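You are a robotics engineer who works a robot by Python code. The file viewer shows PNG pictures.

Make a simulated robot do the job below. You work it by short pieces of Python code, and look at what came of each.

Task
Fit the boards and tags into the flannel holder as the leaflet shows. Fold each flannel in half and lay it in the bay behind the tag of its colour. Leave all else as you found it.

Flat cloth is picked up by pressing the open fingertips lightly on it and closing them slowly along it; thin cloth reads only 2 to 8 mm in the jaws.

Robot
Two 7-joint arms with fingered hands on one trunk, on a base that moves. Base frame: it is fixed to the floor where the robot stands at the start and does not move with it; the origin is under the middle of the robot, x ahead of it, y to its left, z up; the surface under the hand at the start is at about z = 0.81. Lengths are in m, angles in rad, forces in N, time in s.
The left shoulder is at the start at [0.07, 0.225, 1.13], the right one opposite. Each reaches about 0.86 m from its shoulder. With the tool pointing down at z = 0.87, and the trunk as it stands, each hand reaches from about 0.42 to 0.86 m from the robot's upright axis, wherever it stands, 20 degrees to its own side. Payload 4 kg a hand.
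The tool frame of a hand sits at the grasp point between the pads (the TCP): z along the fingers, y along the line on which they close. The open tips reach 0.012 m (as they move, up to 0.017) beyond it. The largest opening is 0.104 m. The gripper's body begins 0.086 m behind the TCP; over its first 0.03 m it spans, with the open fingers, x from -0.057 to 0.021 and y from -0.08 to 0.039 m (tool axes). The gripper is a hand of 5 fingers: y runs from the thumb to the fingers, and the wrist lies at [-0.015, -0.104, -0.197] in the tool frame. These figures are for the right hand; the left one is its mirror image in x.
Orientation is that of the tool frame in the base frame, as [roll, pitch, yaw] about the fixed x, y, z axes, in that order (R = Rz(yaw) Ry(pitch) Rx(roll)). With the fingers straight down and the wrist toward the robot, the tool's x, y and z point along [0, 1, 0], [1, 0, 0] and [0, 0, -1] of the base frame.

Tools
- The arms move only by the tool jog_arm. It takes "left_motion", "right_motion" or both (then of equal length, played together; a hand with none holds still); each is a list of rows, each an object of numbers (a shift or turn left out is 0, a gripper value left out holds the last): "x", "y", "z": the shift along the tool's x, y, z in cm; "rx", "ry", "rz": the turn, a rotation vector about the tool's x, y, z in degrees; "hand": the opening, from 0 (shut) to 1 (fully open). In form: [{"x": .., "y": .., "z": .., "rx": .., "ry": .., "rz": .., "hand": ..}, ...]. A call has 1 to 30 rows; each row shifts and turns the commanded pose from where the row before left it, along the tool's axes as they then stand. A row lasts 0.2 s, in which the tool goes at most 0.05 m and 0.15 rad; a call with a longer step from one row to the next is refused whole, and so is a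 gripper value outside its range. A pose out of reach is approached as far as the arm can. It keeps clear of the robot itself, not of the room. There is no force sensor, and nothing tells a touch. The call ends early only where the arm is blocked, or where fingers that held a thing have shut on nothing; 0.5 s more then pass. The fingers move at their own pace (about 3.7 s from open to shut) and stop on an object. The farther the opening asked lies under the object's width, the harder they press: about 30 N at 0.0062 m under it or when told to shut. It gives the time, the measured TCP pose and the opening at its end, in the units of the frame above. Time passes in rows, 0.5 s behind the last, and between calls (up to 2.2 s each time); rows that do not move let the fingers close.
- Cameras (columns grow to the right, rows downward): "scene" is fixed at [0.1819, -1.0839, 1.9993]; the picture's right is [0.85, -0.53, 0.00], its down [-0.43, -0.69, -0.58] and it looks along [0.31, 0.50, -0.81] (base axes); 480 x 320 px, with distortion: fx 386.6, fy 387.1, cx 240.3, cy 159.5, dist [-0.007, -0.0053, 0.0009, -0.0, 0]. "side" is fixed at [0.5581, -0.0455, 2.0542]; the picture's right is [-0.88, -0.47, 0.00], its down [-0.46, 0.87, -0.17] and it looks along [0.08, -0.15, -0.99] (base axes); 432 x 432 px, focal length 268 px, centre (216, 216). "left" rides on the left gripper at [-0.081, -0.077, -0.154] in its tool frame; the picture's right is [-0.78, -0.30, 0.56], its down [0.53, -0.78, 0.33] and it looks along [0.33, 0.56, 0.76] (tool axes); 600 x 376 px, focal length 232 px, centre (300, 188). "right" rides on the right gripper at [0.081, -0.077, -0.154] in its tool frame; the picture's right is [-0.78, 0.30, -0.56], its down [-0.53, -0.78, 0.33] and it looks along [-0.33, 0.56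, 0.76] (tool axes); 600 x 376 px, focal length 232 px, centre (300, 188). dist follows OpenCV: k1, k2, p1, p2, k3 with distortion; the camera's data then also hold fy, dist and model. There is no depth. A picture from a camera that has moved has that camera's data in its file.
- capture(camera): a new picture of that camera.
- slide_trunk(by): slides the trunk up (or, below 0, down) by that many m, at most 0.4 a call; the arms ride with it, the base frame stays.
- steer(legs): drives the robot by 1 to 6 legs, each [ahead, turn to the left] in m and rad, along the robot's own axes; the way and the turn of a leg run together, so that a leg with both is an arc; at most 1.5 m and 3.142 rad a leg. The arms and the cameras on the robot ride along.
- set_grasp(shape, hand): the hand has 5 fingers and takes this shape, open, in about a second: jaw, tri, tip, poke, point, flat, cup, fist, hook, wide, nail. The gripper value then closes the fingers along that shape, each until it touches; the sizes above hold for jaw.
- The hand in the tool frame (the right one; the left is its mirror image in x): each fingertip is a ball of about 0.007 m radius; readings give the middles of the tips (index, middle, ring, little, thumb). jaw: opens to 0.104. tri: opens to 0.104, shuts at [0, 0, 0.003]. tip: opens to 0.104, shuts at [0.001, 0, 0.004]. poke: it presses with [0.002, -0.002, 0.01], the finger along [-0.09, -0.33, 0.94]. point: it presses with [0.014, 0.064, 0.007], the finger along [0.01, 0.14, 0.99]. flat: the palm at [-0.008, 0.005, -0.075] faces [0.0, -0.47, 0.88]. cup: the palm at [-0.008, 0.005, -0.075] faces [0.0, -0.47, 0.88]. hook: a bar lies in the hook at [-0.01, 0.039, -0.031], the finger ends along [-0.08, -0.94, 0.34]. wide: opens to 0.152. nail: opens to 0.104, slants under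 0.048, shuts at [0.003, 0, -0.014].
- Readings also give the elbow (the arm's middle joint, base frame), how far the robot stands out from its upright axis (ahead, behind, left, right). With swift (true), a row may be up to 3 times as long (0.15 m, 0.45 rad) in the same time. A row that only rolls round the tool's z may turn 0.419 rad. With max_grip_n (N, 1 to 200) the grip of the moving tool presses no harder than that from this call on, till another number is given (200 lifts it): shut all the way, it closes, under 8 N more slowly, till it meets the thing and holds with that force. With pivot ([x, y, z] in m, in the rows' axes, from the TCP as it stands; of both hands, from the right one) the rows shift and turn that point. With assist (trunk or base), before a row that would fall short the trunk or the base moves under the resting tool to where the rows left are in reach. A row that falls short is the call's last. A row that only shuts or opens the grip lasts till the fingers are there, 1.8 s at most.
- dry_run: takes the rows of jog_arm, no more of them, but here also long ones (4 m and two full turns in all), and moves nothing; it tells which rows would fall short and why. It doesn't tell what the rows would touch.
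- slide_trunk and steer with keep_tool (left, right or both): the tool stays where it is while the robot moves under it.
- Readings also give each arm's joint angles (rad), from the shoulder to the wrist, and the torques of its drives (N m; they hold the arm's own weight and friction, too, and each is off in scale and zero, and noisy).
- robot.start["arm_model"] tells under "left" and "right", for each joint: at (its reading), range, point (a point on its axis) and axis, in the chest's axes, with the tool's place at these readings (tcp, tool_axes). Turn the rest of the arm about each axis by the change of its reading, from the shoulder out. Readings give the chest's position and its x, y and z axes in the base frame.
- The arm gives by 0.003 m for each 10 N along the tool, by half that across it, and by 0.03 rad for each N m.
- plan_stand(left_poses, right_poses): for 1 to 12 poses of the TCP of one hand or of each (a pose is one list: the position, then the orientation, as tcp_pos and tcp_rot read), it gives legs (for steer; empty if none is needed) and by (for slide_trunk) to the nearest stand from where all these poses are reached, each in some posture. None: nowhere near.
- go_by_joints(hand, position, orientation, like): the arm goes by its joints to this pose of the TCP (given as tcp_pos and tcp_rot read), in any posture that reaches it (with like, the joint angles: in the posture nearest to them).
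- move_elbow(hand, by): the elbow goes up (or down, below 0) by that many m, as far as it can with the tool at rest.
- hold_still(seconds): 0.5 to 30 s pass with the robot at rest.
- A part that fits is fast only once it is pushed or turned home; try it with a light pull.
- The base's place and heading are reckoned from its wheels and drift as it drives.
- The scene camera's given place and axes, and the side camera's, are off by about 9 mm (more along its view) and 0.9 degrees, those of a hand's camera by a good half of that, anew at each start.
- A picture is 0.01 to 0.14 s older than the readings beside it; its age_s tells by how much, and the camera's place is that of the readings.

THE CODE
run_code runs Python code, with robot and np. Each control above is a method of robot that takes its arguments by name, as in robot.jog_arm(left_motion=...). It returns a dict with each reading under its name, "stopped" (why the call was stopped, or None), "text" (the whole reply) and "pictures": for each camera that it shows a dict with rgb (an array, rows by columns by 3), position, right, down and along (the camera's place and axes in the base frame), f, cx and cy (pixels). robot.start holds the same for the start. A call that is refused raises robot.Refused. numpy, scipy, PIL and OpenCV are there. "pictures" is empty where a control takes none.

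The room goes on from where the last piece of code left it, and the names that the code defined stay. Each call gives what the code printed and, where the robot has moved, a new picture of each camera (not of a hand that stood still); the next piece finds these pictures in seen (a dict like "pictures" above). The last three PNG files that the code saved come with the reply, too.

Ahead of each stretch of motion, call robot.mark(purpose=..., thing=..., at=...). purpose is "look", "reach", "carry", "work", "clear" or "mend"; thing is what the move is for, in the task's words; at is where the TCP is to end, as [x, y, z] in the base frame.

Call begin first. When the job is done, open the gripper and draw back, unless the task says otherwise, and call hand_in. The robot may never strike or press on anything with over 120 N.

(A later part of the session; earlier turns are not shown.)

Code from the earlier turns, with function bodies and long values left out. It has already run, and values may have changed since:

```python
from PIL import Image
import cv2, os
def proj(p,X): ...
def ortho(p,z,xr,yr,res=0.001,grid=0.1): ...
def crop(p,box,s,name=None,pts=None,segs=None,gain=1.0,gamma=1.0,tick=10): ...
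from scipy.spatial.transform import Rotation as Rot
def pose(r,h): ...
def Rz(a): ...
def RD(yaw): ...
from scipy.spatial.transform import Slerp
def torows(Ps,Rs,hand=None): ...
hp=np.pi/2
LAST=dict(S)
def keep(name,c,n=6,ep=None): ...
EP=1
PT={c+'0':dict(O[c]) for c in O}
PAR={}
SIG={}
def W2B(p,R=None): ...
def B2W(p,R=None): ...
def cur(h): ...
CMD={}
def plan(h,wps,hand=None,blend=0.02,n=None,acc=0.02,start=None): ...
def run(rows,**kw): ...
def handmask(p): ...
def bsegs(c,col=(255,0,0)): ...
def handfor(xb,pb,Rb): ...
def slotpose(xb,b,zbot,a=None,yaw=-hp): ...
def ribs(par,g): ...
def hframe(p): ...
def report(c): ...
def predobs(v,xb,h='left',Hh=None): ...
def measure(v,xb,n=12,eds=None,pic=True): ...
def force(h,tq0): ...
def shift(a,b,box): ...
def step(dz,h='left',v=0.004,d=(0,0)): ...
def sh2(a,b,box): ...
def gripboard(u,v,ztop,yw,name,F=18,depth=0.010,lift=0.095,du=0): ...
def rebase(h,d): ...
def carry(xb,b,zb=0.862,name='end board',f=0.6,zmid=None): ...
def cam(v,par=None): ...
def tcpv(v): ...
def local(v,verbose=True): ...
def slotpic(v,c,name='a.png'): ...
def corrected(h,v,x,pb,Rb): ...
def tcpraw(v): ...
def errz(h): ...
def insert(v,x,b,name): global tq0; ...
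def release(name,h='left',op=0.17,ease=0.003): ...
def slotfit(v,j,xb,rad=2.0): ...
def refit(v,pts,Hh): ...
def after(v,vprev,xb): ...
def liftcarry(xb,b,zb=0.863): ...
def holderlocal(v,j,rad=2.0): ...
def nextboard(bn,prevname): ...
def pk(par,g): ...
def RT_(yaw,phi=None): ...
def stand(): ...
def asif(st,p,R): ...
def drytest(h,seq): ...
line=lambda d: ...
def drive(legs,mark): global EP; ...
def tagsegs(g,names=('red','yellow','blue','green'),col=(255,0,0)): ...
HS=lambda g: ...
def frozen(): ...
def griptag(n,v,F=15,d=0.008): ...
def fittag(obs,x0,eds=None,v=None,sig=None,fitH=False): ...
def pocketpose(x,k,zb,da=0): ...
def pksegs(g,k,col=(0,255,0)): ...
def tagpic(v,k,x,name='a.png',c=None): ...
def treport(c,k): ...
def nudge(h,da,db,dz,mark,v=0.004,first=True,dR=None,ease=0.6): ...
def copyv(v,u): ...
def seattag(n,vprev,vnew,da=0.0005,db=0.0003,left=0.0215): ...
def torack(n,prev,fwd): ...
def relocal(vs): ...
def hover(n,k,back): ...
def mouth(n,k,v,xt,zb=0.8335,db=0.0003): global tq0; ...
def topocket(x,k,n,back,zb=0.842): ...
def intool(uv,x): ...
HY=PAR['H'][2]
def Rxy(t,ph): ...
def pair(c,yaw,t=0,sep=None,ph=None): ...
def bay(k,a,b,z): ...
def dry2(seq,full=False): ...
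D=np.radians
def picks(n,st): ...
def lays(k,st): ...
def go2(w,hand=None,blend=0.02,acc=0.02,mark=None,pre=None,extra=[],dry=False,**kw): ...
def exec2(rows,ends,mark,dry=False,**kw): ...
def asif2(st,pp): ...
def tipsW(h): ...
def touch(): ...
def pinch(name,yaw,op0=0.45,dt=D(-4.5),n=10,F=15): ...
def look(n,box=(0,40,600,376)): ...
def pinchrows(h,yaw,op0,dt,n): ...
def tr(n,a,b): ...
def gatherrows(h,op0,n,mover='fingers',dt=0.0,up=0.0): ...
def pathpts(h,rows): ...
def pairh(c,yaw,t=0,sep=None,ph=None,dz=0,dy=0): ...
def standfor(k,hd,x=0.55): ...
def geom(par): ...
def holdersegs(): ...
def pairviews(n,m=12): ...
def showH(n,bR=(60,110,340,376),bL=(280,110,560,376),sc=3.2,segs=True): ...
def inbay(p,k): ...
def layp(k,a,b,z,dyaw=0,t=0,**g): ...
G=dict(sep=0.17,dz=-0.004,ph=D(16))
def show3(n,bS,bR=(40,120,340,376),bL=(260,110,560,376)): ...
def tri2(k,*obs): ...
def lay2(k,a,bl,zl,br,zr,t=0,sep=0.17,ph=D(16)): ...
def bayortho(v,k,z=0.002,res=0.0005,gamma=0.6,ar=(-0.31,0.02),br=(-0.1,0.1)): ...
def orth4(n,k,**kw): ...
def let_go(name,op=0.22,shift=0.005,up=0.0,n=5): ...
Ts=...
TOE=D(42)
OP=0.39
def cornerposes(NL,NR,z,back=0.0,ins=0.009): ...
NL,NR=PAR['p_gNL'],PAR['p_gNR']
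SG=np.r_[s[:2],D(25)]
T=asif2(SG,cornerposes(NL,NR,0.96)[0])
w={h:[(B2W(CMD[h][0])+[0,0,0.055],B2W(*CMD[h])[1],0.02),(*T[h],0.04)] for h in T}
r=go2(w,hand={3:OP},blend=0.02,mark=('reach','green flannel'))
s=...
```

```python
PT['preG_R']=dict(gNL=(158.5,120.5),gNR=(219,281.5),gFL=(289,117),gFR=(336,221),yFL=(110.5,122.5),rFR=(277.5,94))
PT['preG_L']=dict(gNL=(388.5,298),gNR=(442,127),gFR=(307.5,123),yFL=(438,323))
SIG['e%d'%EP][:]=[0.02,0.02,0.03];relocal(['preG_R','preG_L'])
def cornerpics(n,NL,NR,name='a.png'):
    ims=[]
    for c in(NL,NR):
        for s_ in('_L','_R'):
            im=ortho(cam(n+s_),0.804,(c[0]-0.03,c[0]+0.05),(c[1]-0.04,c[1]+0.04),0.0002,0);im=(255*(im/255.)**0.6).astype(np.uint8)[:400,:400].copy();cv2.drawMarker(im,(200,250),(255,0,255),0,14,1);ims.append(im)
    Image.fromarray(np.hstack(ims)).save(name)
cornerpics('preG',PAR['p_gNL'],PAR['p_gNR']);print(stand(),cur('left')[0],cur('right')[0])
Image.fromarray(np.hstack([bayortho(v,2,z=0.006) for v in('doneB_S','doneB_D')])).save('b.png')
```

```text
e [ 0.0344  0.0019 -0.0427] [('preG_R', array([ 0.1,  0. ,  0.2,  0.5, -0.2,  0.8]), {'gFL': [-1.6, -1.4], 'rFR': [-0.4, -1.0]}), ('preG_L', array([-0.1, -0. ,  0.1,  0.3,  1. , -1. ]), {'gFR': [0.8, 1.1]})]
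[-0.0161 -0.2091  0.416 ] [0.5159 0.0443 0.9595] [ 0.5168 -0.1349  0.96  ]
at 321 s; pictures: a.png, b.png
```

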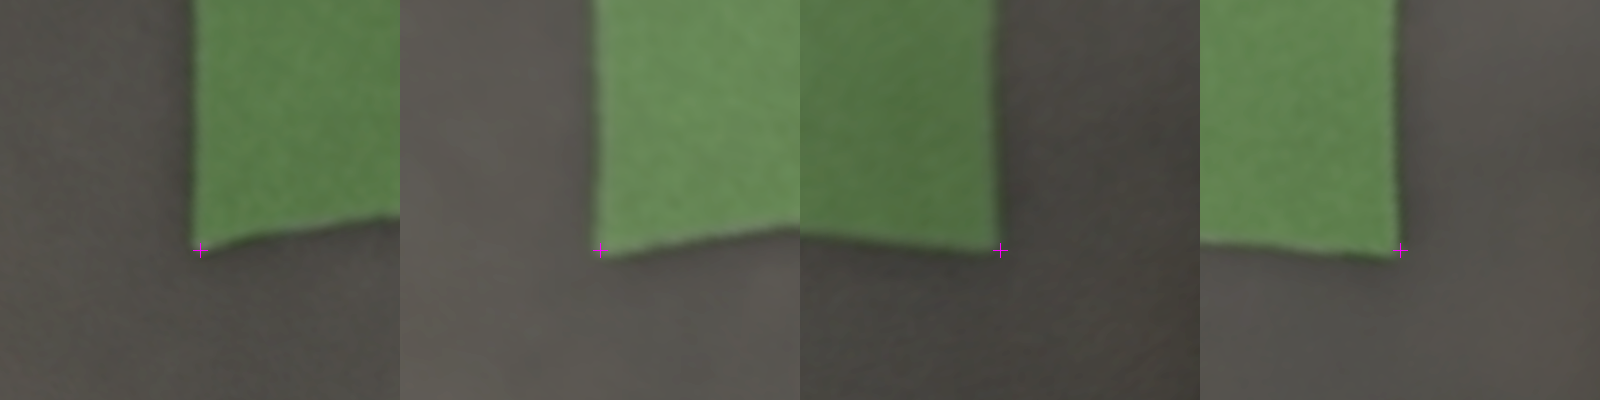

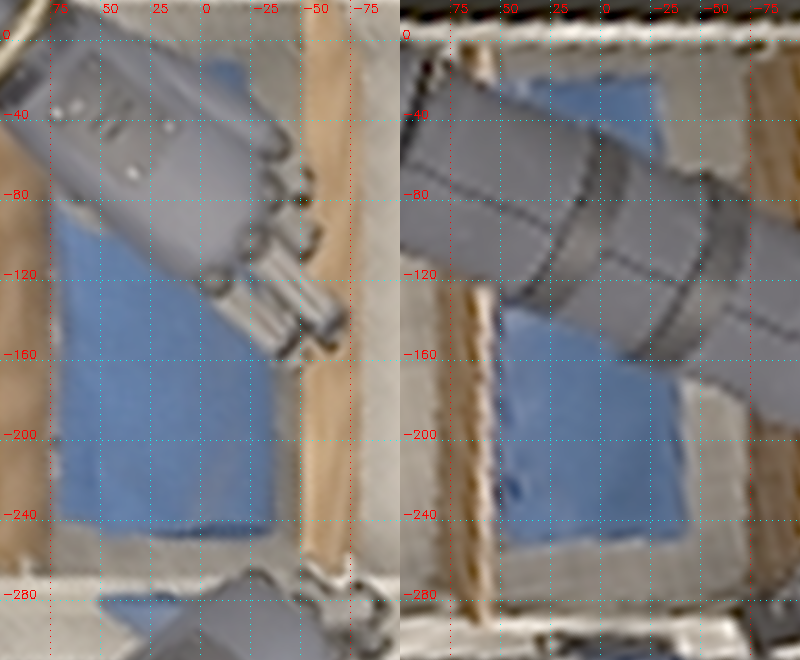

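```python
def takecorners(name,NL,NR,zp=0.8085):
    CMD.clear();TQ={h:LAST[h+'_joint torques'] for h in('left','right')}
    A=cornerposes(NL,NR,0.826)[0];Bp=cornerposes(NL,NR,zp)[0]
    r=go2({h:[(A[h][0]+[0,0,0.03],A[h][1],0.035),(*A[h],0.015),(*Bp[h],0.006)] for h in A},blend=0.008,acc=0.012,mark=('reach',name))
    if r is None: return False
    ok=True
    for h in A:
        tz=tipsW(h)[[0,1,4]]-[0,0,0.007];print(h,'give',round(errz(h),1),force(h,TQ[h]),tz.round(4).tolist());ok&=tz[2,2]<0.8048 and 3<errz(h)<8
    if not ok: print('check');return False
    return gather2(name)
def gather2(name):
    rows={};ends={}
    for h in('left','right'): rows[h],ends[h]=gatherrows(h,OP,10,'thumb',dt=D(-2),up=0.002);rows[h]+=[{},{}]
    exec2(rows,ends,('work',name),max_grip_n=15)
    print(LAST['left_opening'],LAST['right_opening'],[LAST[h+'_fingertips'][4] for h in rows]);return True
def pinchpics(n):
    keep(n+'_R','right',10);keep(n+'_L','left',12)
    Image.fromarray(np.hstack([crop(cam(n+'_R'),(150,30,370,300),3.6,gamma=0.6,tick=20),crop(cam(n+'_L'),(230,30,450,300),3.6,gamma=0.5,tick=20)])).save('a.png')
takecorners('green flannel',PAR['p_gNL'],PAR['p_gNR']);pinchpics('g1')
```

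```text
10 rows
left err mm [ 0.3 -0.6  4.7] rot [-0.08 -0.1   0.  ]
left [0.5106 0.0493 0.8132] yaw -40.32 open 0.0422 q [1.162, 0.469, -1.47, 1.363, 1.429, -0.763, -0.316] tq [13.56, 1.83, 0.84, 1.53, 0.03, -0.03, -0.15] elb [0.16 0.26 1.06] chest z 1.1805 t 323.2
right err mm [0.3 0.2 4.6] rot [ 0.13 -0.13 -0.  ]
right [ 0.5158 -0.1291  0.8131] yaw 43.68 open 0.0414 q [1.51, 0.778, -2.072, 1.944, -2.595, 0.782, -1.773] tq [11.23, -1.81, 3.53, 0.7, -0.22, -0.08, -0.15] elb [ 0.45 -0.49  1.16] chest z 1.1805 t 323.2
left give 4.7 [1.2 1.8 7.1] [[0.5249, 0.0254, 0.803], [0.5373, 0.0386, 0.8042], [0.4885, 0.0679, 0.8031]]
right give 4.6 [5.8 2.4 0.8] [[0.5298, -0.1045, 0.8028], [0.5416, -0.1167, 0.8029], [0.4956, -0.1491, 0.8018]]
12 rows
left err mm [-0.9  0.3  1.6] rot [-0.25 -0.04 -0.17]
left [0.5232 0.0384 0.8121] yaw -40.48 open 0.0032 q [1.148, 0.436, -1.452, 1.323, 1.442, -0.737, -0.344] tq [15.96, 2.43, 3.17, 1.59, 0.12, 0.46, -0.16] elb [0.17 0.25 1.06] chest z 1.1802 t 326.0
right err mm [-1.1 -0.5  1.5] rot [-0.04  0.27 -0.06]
right [ 0.5275 -0.1172  0.812 ] yaw 43.61 open 0.0097 q [1.491, 0.756, -2.053, 1.901, -2.618, 0.764, -1.763] tq [13.65, -0.57, 5.6, 0.07, -0.59, 0.05, -0.09] elb [ 0.45 -0.48  1.15] chest z 1.1802 t 326.0
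0.0032 0.0097 [[-0.001, 0.002, -0.0015], [0.0008, -0.005, 0.0008]]
at 326 s; pictures: scene, right, left, side, a.png
```

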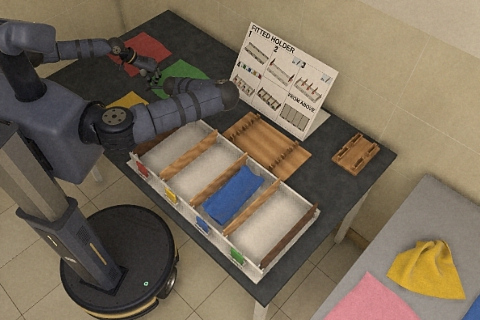

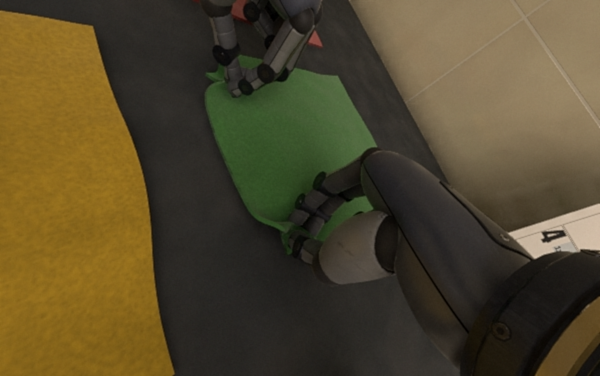

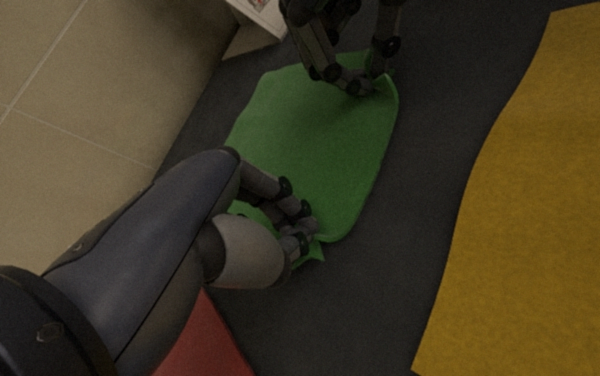

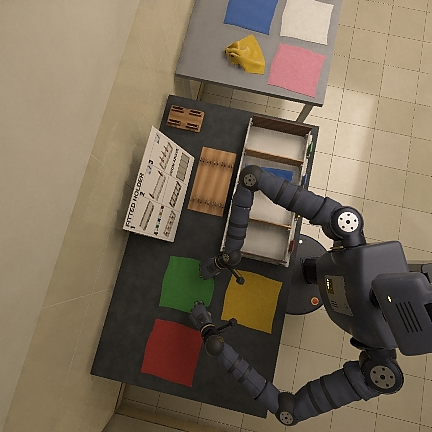

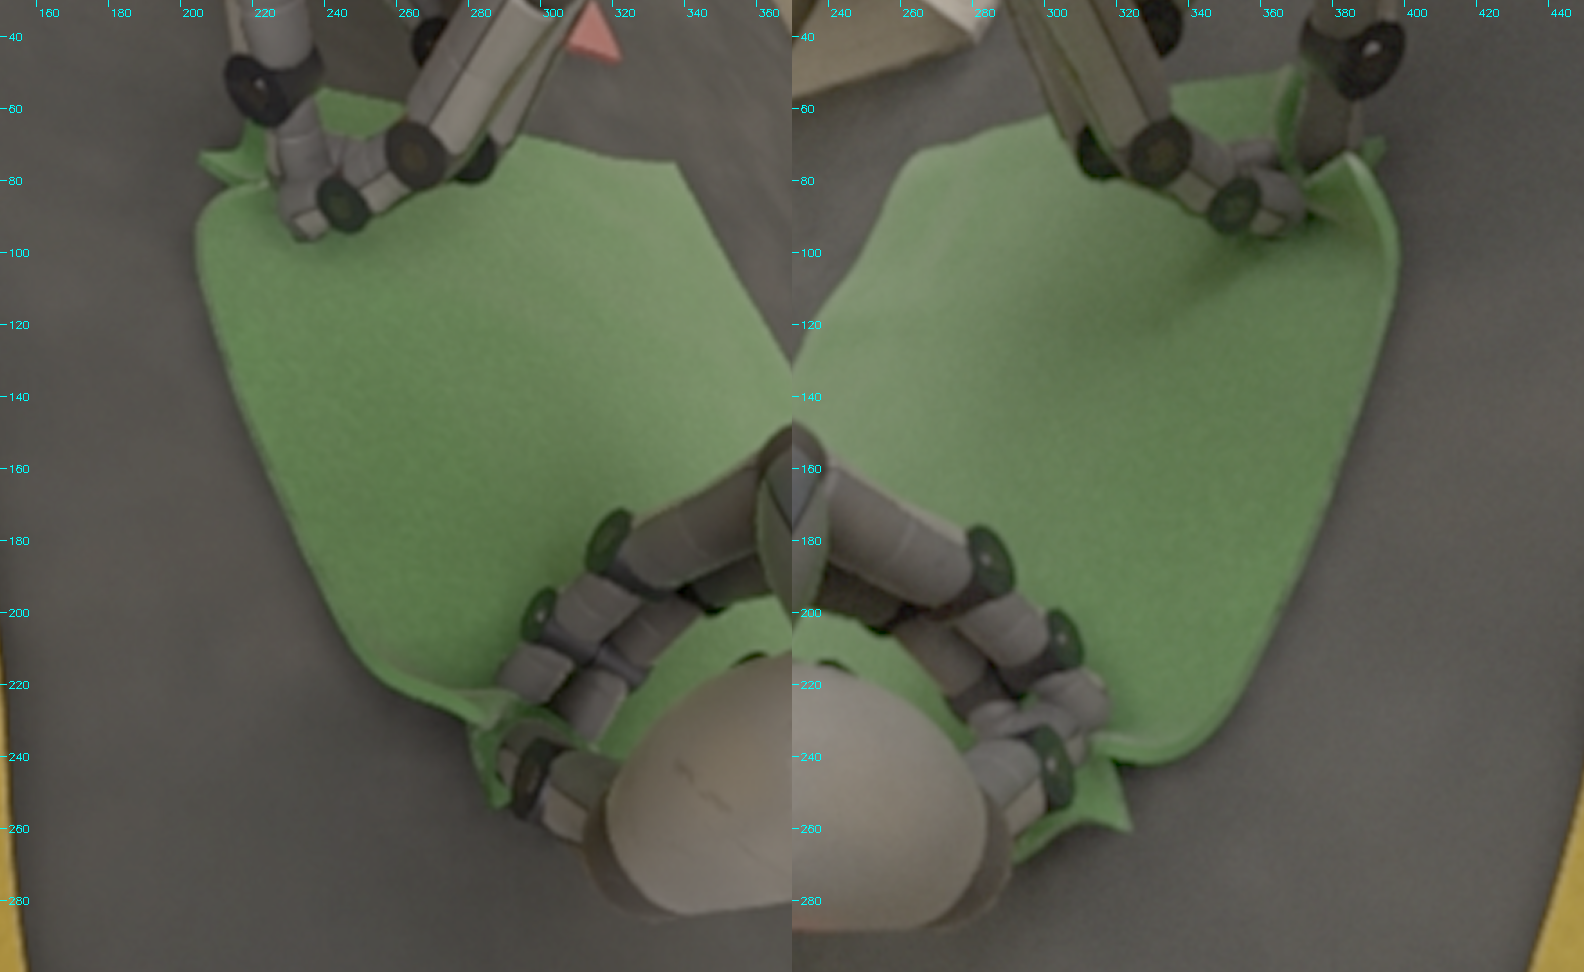

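```python
pc,Rc=B2W(*CMD['left']);yv=Rc[:,1].copy();yv[2]=0;yv/=np.linalg.norm(yv)
Rl=RD(np.arctan2(yv[1],yv[0]))@Rxy(D(-2.0),0)
p1=np.r_[(pc-yv*0.012)[:2],0.8235]
rows,end=plan('left',[(np.r_[pc[:2],0.821],Rc,0.006),(p1,Rl,0.005)],None,0.003,n=7);rows[1]['hand']=0.33
robot.mark(purpose='mend',thing='green flannel',at=list(map(float,end[0])));CMD['left']=end;run({'left':rows})
print(LAST['left_opening'],LAST['right_opening'],(tipsW('left')[[0,1,4]]-[0,0,0.007]).round(4));pinchpics('g2')
ims=[ortho(cam('g2'+v),0.804,(0.46,0.58),(-0.02,0.11),0.0002,0.02) for v in('_L','_R')]
Image.fromarray((255*(np.hstack(ims)/255.)**0.6).astype(np.uint8)).save('b.png')
```

```text
0.0319 0.0093 [[0.5274 0.0244 0.8135]
 [0.5387 0.0375 0.8139]
 [0.4953 0.0621 0.8126]]
at 328 s; pictures: scene, left, side, a.png, b.png
```

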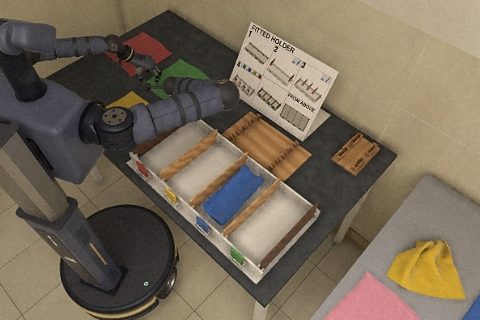

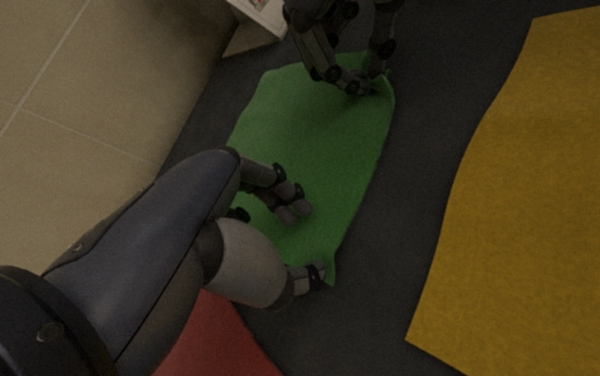

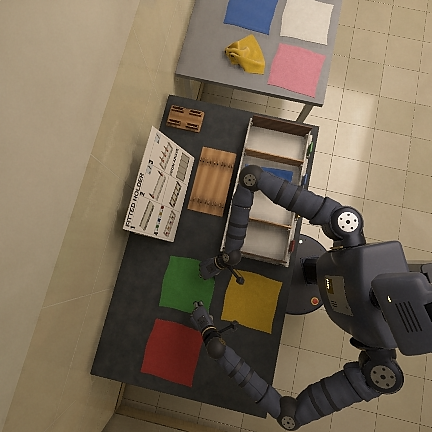

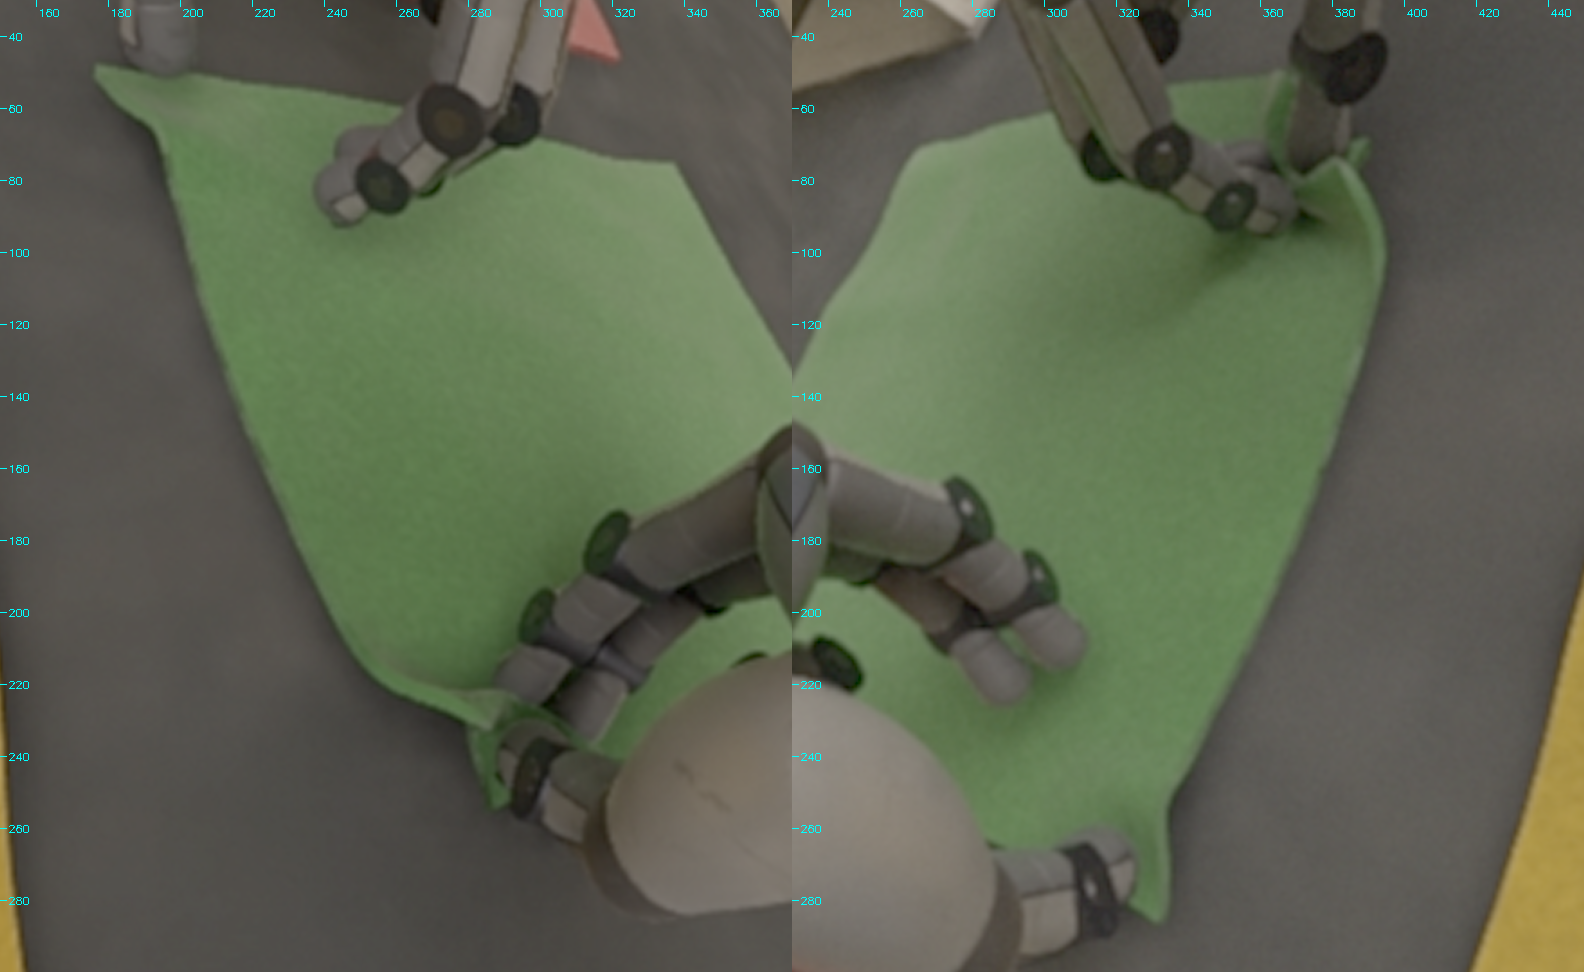

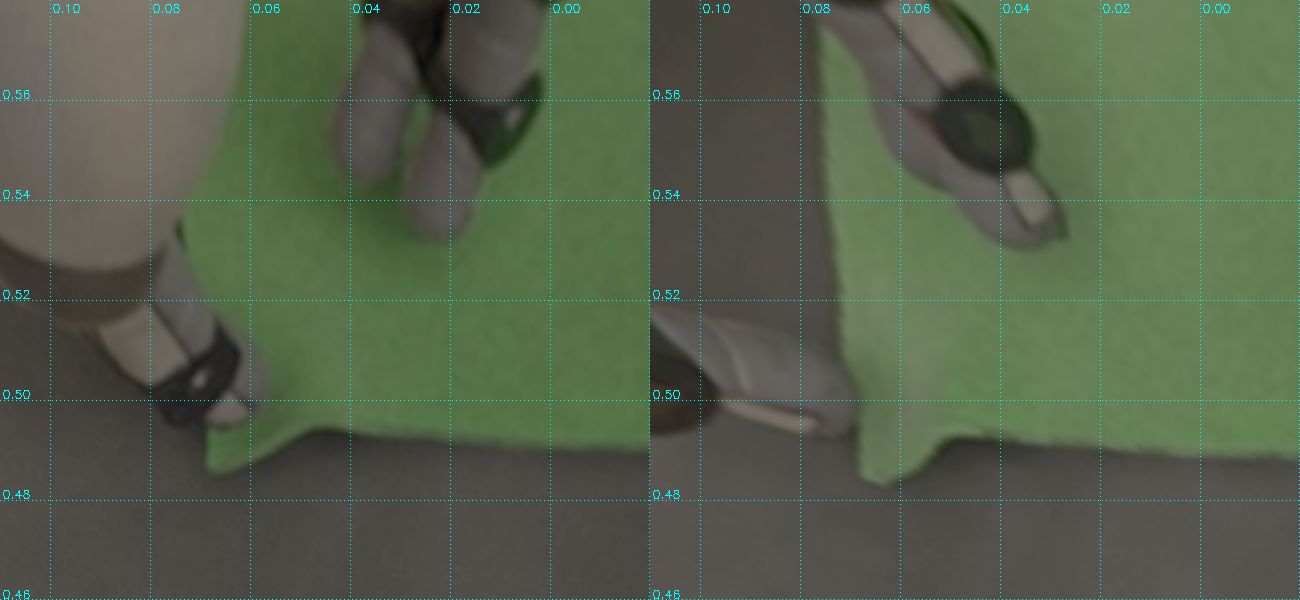

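```python
yaw=D(-38);e=np.array([np.cos(yaw),np.sin(yaw)]);th=np.array([0.4905,0.0635]);op=0.46;c=th+e*(0.007+0.052*op)
Rl=RD(yaw)@Rxy(D(-1.8),0);tq=LAST['left_joint torques']
rows,end=plan('left',[((*c,0.8225),Rl,0.004),((*c,0.808),Rl,0.005)],op,0.002,n=7)
robot.mark(purpose='mend',thing='green flannel',at=list(map(float,end[0])));CMD['left']=end;run({'left':rows})
tz=tipsW('left')[[0,1,4]]-[0,0,0.007];print(errz('left'),force('left',tq),tz.round(4))
if tz[2,2]<0.8045:
    rows,end=gatherrows('left',op,13,'thumb',dt=D(-2.5),up=0.0)
    robot.mark(purpose='work',thing='green flannel',at=list(map(float,end[0])));CMD['left']=end;run({'left':rows+[{},{}]},max_grip_n=13)
    print(errz('left'),force('left',tq),(tipsW('left')[[0,1,4]]-[0,0,0.007]).round(4),LAST['left_opening'],LAST['left_fingertips'])
pinchpics('g3')
```

```text
5.699999999999927 [-1.4  1.5  8.3] [[0.5342 0.0178 0.804 ]
 [0.5452 0.0302 0.8031]
 [0.4897 0.0644 0.8024]]
3.6999999999999256 [-4.3  5.8  7.4] [[0.5303 0.0208 0.8035]
 [0.5405 0.0356 0.8042]
 [0.5237 0.036  0.8033]] 0.0093 [[-0.0087, 0.0077, 0.0017], [0.0092, 0.0067, 0.001], [0.0261, -0.0051, -0.0652], [0.037, -0.0058, -0.0702], [-0.0008, -0.0069, 0.0009]]
at 333 s; pictures: scene, left, side, a.png
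```

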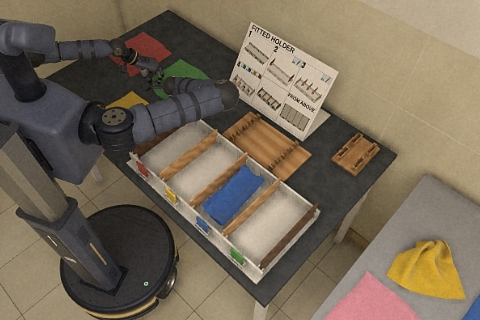

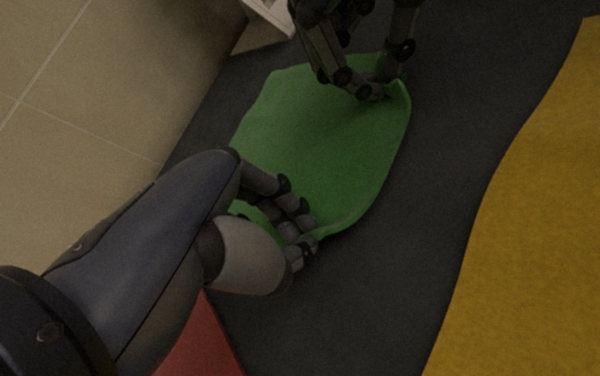

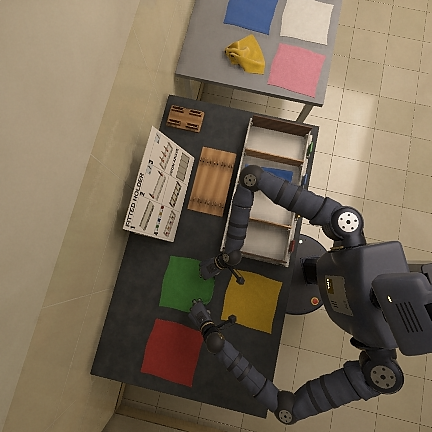

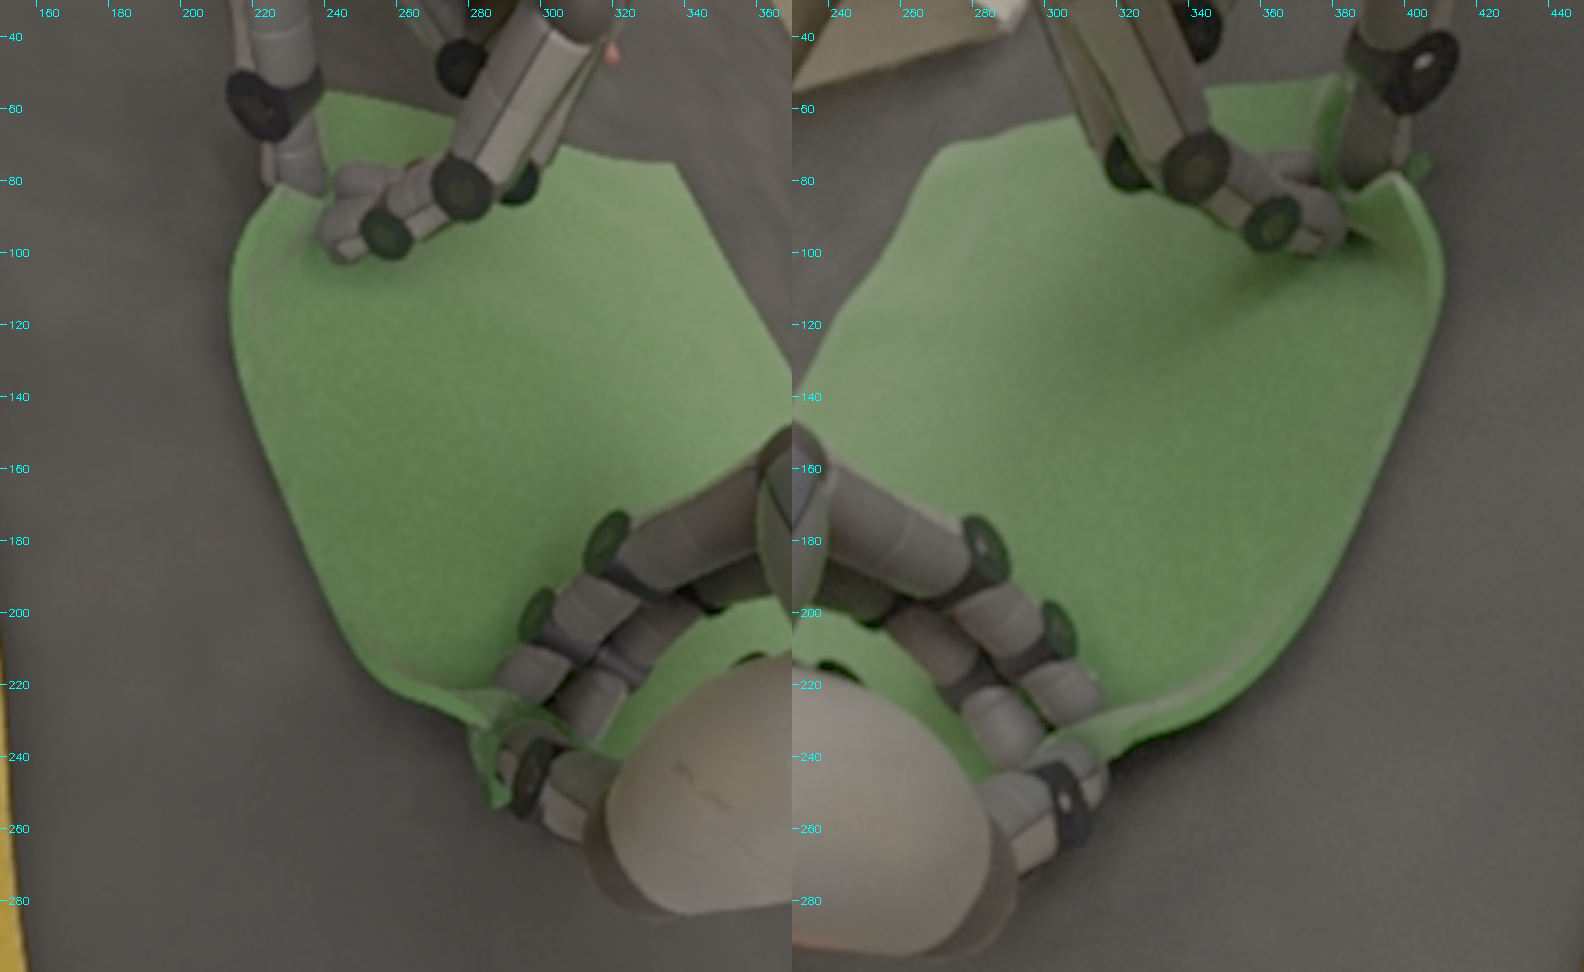

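```python
def liftcarry(name,k,hd,sep=0.166,x=0.55):
    SL,f=standfor(k,hd,x);print(SL,f,Rz(-SL[2])[:2,:2]@(bay(k,-0.14,0,0)[:2]-SL[:2]))
    G=dict(sep=sep,dz=0,ph=D(16))
    print(dry2([(SL,pairh(bay(k,-0.14,b,z),HY-hp,**G)) for b,z in((0.0,1.14),(0.04,1.02),(-0.05,0.915),(0.035,0.87))]))
    C={h:B2W(*CMD[h]) for h in('left','right')};m=(C['left'][0]+C['right'][0])/2;d=C['left'][0]-C['right'][0];yw=np.arctan2(d[1],d[0])-hp;e=RD(yw)[:,1]
    T1=pairh(np.r_[(m+0.04*e)[:2],1.04],yw,**G);T2=asif2(SL,pairh(bay(k,-0.14,0.0,1.14),HY-hp,**G))
    w={h:[(np.r_[C[h][0][:2],0.835],C[h][1],0.008),(*T1[h],0.025),(*T2[h],0.025)] for h in C}
    n=max(len(plan(h,w[h],None,0.02,acc=0.007)[0]) for h in w);P={h:plan(h,w[h],None,0.02,n=n,acc=0.007) for h in w}
    A,B=pathpts('left',P['left'][0]),pathpts('right',P['right'][0]);dd=np.linalg.norm(A-B,axis=1);print(dd.round(3),(A-B)[:,2].round(3))
    if dd.max()>sep+0.003: print('too wide');return None
    r=exec2({h:P[h][0] for h in P},{h:P[h][1] for h in P},('carry',name));print(LAST['left_opening'],LAST['right_opening'])
    return (SL,f) if r and not r.get('stopped') else None
ret=liftcarry('green flannel',3,D(-66))
if ret: look('g4',(0,20,600,376))
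```

```text
[ 0.0348 -0.3278 -1.1519] 0.12955493128882456 [0.5492 0.1132]
every row is in reach
[0.148 0.148 0.148 0.149 0.15  0.151 0.153 0.155 0.157 0.158 0.16  0.162 0.164 0.169 0.176 0.175 0.174 0.173 0.172 0.171 0.17  0.169 0.167 0.166 0.166] [-0.003 -0.003 -0.004 -0.007 -0.007 -0.007 -0.005 -0.002  0.     0.003  0.005  0.008  0.01   0.013  0.007  0.006  0.005  0.004  0.004  0.003  0.002  0.002
  0.001  0.    -0.   ]
too wide
at 333 s; pictures: scene, side
```

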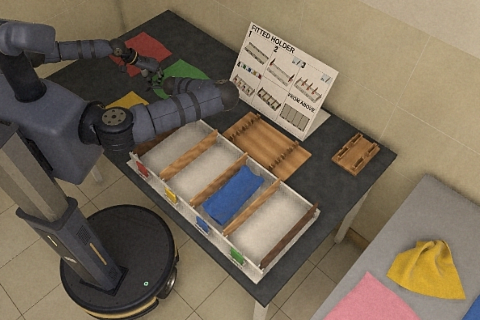

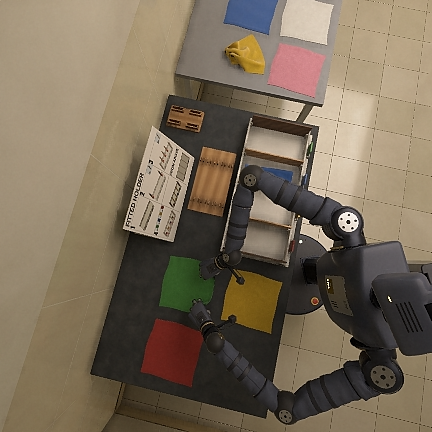

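```python
from scipy.ndimage import gaussian_filter1d
def plansync(Ts,blend=0.01,acc=0.007,hand=None):
    "Ts: [(dict of poses in W, speed per row)]; both hands on one clock"
    H=('left','right');K={h:[CMD.get(h) or pose(LAST,h)]+[W2B(*T[h]) for T,_ in Ts] for h in H};ds=0.0005
    P={h:[K[h][0][0]] for h in H};Q={h:[Rot.from_matrix(K[h][0][1]).as_quat()] for h in H};V=[Ts[0][1]]
    for i,(T,sp) in enumerate(Ts):
        L=max(max(np.linalg.norm(K[h][i+1][0]-K[h][i][0]),Rot.from_matrix(K[h][i][1].T@K[h][i+1][1]).magnitude()/3) for h in H);m=max(2,int(np.ceil(L/ds)));t=np.arange(1,m+1)/m
        for h in H:
            P[h]+=list(K[h][i][0]+t[:,None]*(K[h][i+1][0]-K[h][i][0]));Q[h]+=list(Slerp([0,1],Rot.from_matrix([K[h][i][1],K[h][i+1][1]]))(t).as_quat())
        V+=[sp]*m
    def sm(X):
        X=np.array(X);k=min(len(X)-1,int(4*blend/ds)+1);Y=np.vstack([2*X[0]-X[k:0:-1],X,2*X[-1]-X[-2:-k-2:-1]]);return gaussian_filter1d(Y,blend/ds,axis=0)[k:-k]
    for h in H:
        q=np.array(Q[h])
        for i in range(1,len(q)):
            if q[i]@q[i-1]<0: q[i]*=-1
        P[h]=sm(P[h]);Q[h]=sm(q)
    dl=np.max([np.maximum(np.linalg.norm(np.diff(P[h],axis=0),axis=1),(Rot.from_quat(Q[h][:-1]).inv()*Rot.from_quat(Q[h][1:])).magnitude()/3) for h in H],0)+1e-8
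    v=np.minimum(V,0.046);v[0]=min(v[0],0.004);v[-1]=min(v[-1],0.003)
    for i in range(1,len(v)): v[i]=min(v[i],np.sqrt(v[i-1]**2+2*acc*dl[i-1]))
    for i in range(len(v)-2,-1,-1): v[i]=min(v[i],np.sqrt(v[i+1]**2+2*acc*dl[i]))
    t=np.r_[0,np.cumsum(dl/((v[1:]+v[:-1])/2))];ts=np.linspace(0,t[-1],int(np.ceil(t[-1]))+1);rows={};ends={};PP={}
    for h in H:
        Ps=np.stack([np.interp(ts,t,P[h][:,i]) for i in range(3)],1);Qs=np.stack([np.interp(ts,t,Q[h][:,i]) for i in range(4)],1);Ps[0],Ps[-1]=K[h][0][0],K[h][-1][0]
        Rs=Rot.from_quat(Qs).as_matrix();Rs[0],Rs[-1]=K[h][0][1],K[h][-1][1];rows[h]=torows(Ps,Rs,hand);ends[h]=(Ps[-1],Rs[-1]);PP[h]=Ps
    return rows,ends,np.linalg.norm(PP['left']-PP['right'],axis=1)
def liftcarry(name,k,hd,sep=0.166,x=0.55):
    SL,f=standfor(k,hd,x);print(SL,f,Rz(-SL[2])[:2,:2]@(bay(k,-0.14,0,0)[:2]-SL[:2]))
    G=dict(sep=sep,dz=0,ph=D(16))
    C={h:B2W(*CMD[h]) for h in('left','right')};m=(C['left'][0]+C['right'][0])/2;d=C['left'][0]-C['right'][0];yw=np.arctan2(d[1],d[0])-hp;e=RD(yw)[:,1]
    T0={h:(np.r_[C[h][0][:2],0.835],C[h][1]) for h in C};T1=pairh(np.r_[(m+0.04*e)[:2],1.05],yw,**G);T2=asif2(SL,pairh(bay(k,-0.14,0.0,1.14),HY-hp,**G))
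    rows,ends,dd=plansync([(T0,0.008),(T1,0.026),(T2,0.026)],blend=0.012,acc=0.006);print(dd.round(3))
    if dd.max()>sep+0.003: print('too wide');return None
    r=exec2(rows,ends,('carry',name));print(LAST['left_opening'],LAST['right_opening'])
    return (SL,f) if r and not r.get('stopped') else None
ret=liftcarry('green flannel',3,D(-66))
if ret: look('g4',(0,20,600,376))
```

```text
[ 0.0348 -0.3278 -1.1519] 0.12955493128882456 [0.5492 0.1132]
[0.148 0.148 0.148 0.148 0.148 0.149 0.15  0.152 0.154 0.155 0.157 0.159 0.16  0.162 0.164 0.165 0.166 0.166 0.166 0.166 0.166 0.166 0.166 0.166 0.166 0.166
 0.166]
26 rows
left err mm [-0.4 -0.3  0.5] rot [ 0.04 -0.42 -0.06]
left [0.4376 0.1987 1.1405] yaw 0.42 open 0.0082 q [1.606, 0.895, -1.166, 1.627, 1.627, -1.299, 0.431] tq [15.44, 1.81, 4.25, -0.65, -0.03, 0.51, -0.14] elb [0.06 0.34 1.2 ] chest z 1.1794 t 338.3
right err mm [-0.6  0.1  0.1] rot [ 0.21  0.1  -0.09]
right [0.4388 0.0331 1.1401] yaw 0.39 open 0.0084 q [2.032, 0.271, -1.607, 1.812, -1.813, 1.562, -1.1] tq [15.31, 0.91, 5.77, -3.07, -0.83, 0.16, -0.08] elb [ 0.43 -0.33  1.32] chest z 1.1794 t 338.3
0.0082 0.0084
at 339 s; pictures: scene, right, left, side, a.png
```

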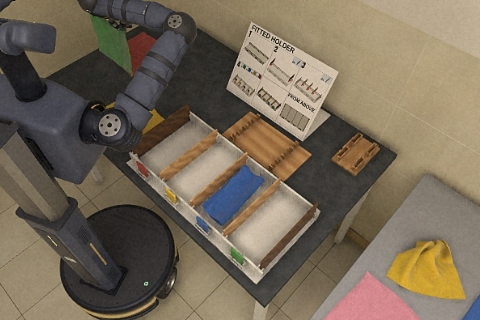

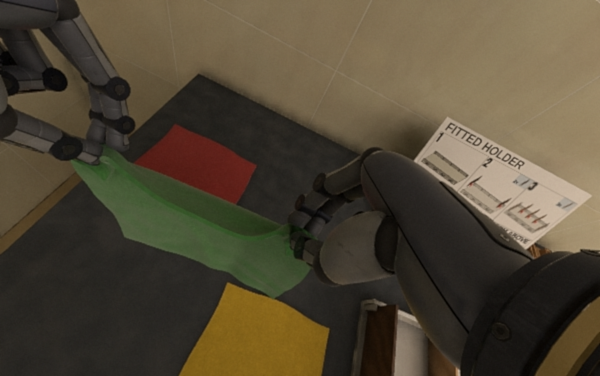

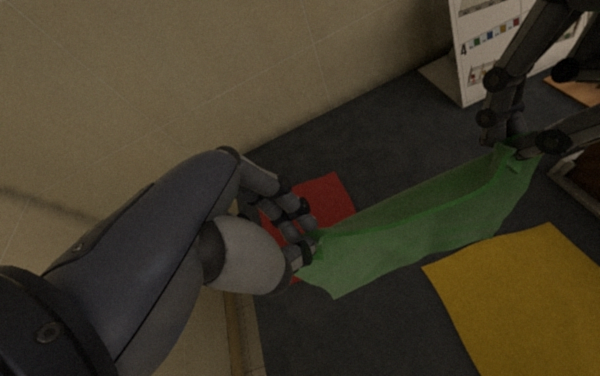

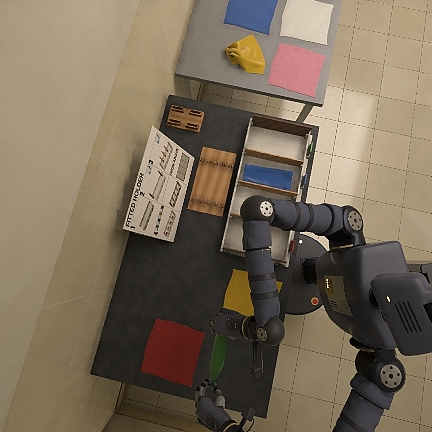

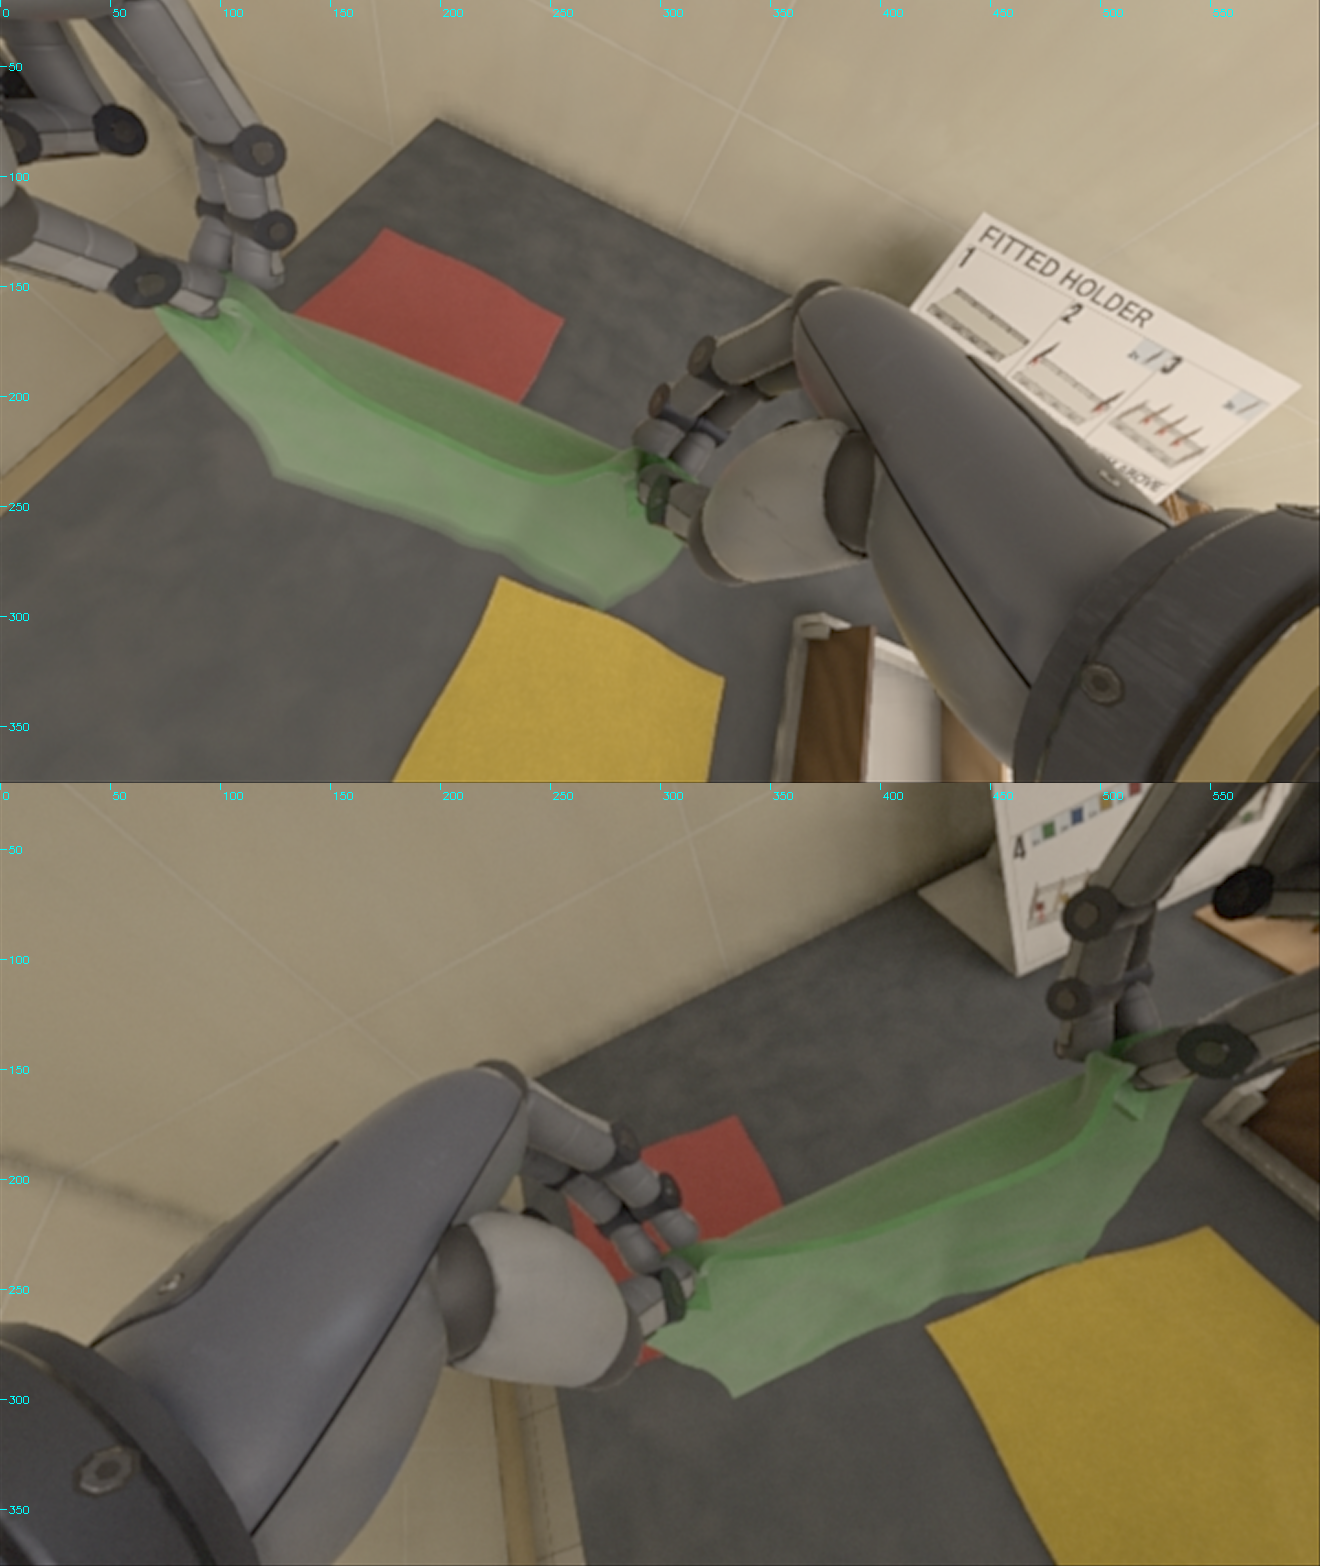

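```python
def tobay(name,k,ret,n):
    SL,f=ret;s=stand();legs=[[0,float(SL[2]-s[2])]]
    if abs(f)>0.02: legs.append([float(f),0])
    drive(legs,('carry',name,bay(k,-0.14,0,1.14)));print(LAST['left_opening'],LAST['right_opening'])
tobay('green flannel',3,ret,'bayG')
```

```text
stand [ 0.0377 -0.33  ] -65.86 t 344.5
0.0078 0.0046
at 345 s; pictures: scene, right, left, side
```

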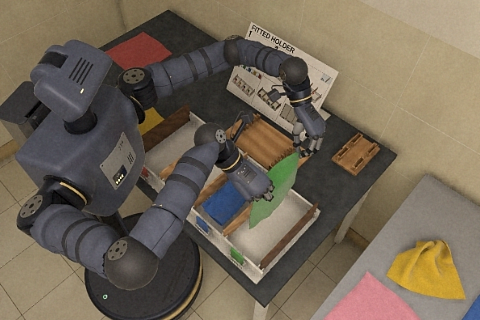

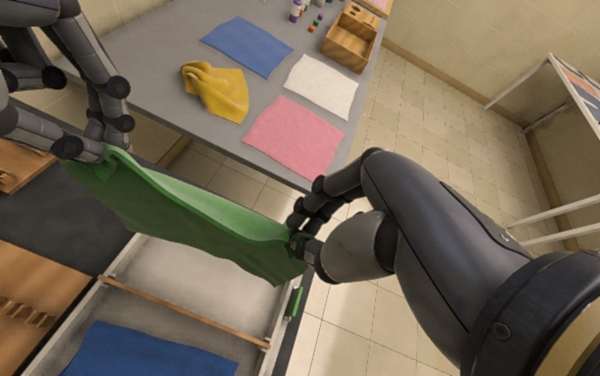

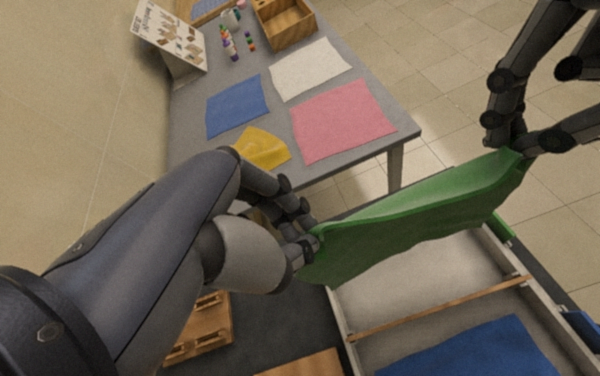

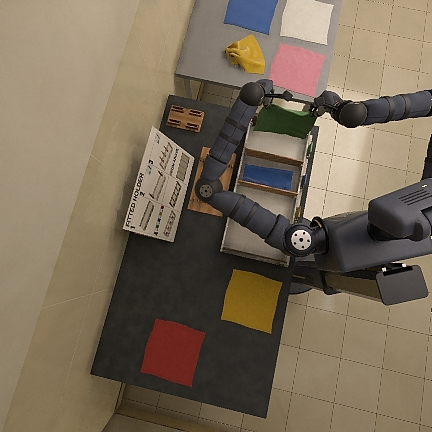

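```python
pairviews('bayG');showH('bayG',bR=(40,110,340,376),bL=(280,110,580,376),sc=3);keep('bayG_S','scene',8);crop(cam('bayG_S'),(190,130,350,300),5.5,'b.png',gamma=0.8)
g=geom(PAR)
for v in('bayG_R','bayG_L'): print({k:proj(cam(v),g[k]).round(1).tolist() for k in g if k[:2] in('dF','dN') and int(k[2])>1})
```

```text
{'dF2': [-27.5, 421.1], 'dN2': [215.1, 492.3], 'dF3': [89.8, 276.6], 'dN3': [264.5, 343.0], 'dF4': [156.0, 185.3], 'dN4': [299.0, 248.0]}
{'dF2': [393.4, 498.5], 'dN2': [646.0, 426.2], 'dF3': [340.7, 344.5], 'dN3': [520.8, 276.3], 'dF4': [304.5, 247.3], 'dN4': [451.3, 182.7]}
at 348 s; pictures: a.png, b.png
```

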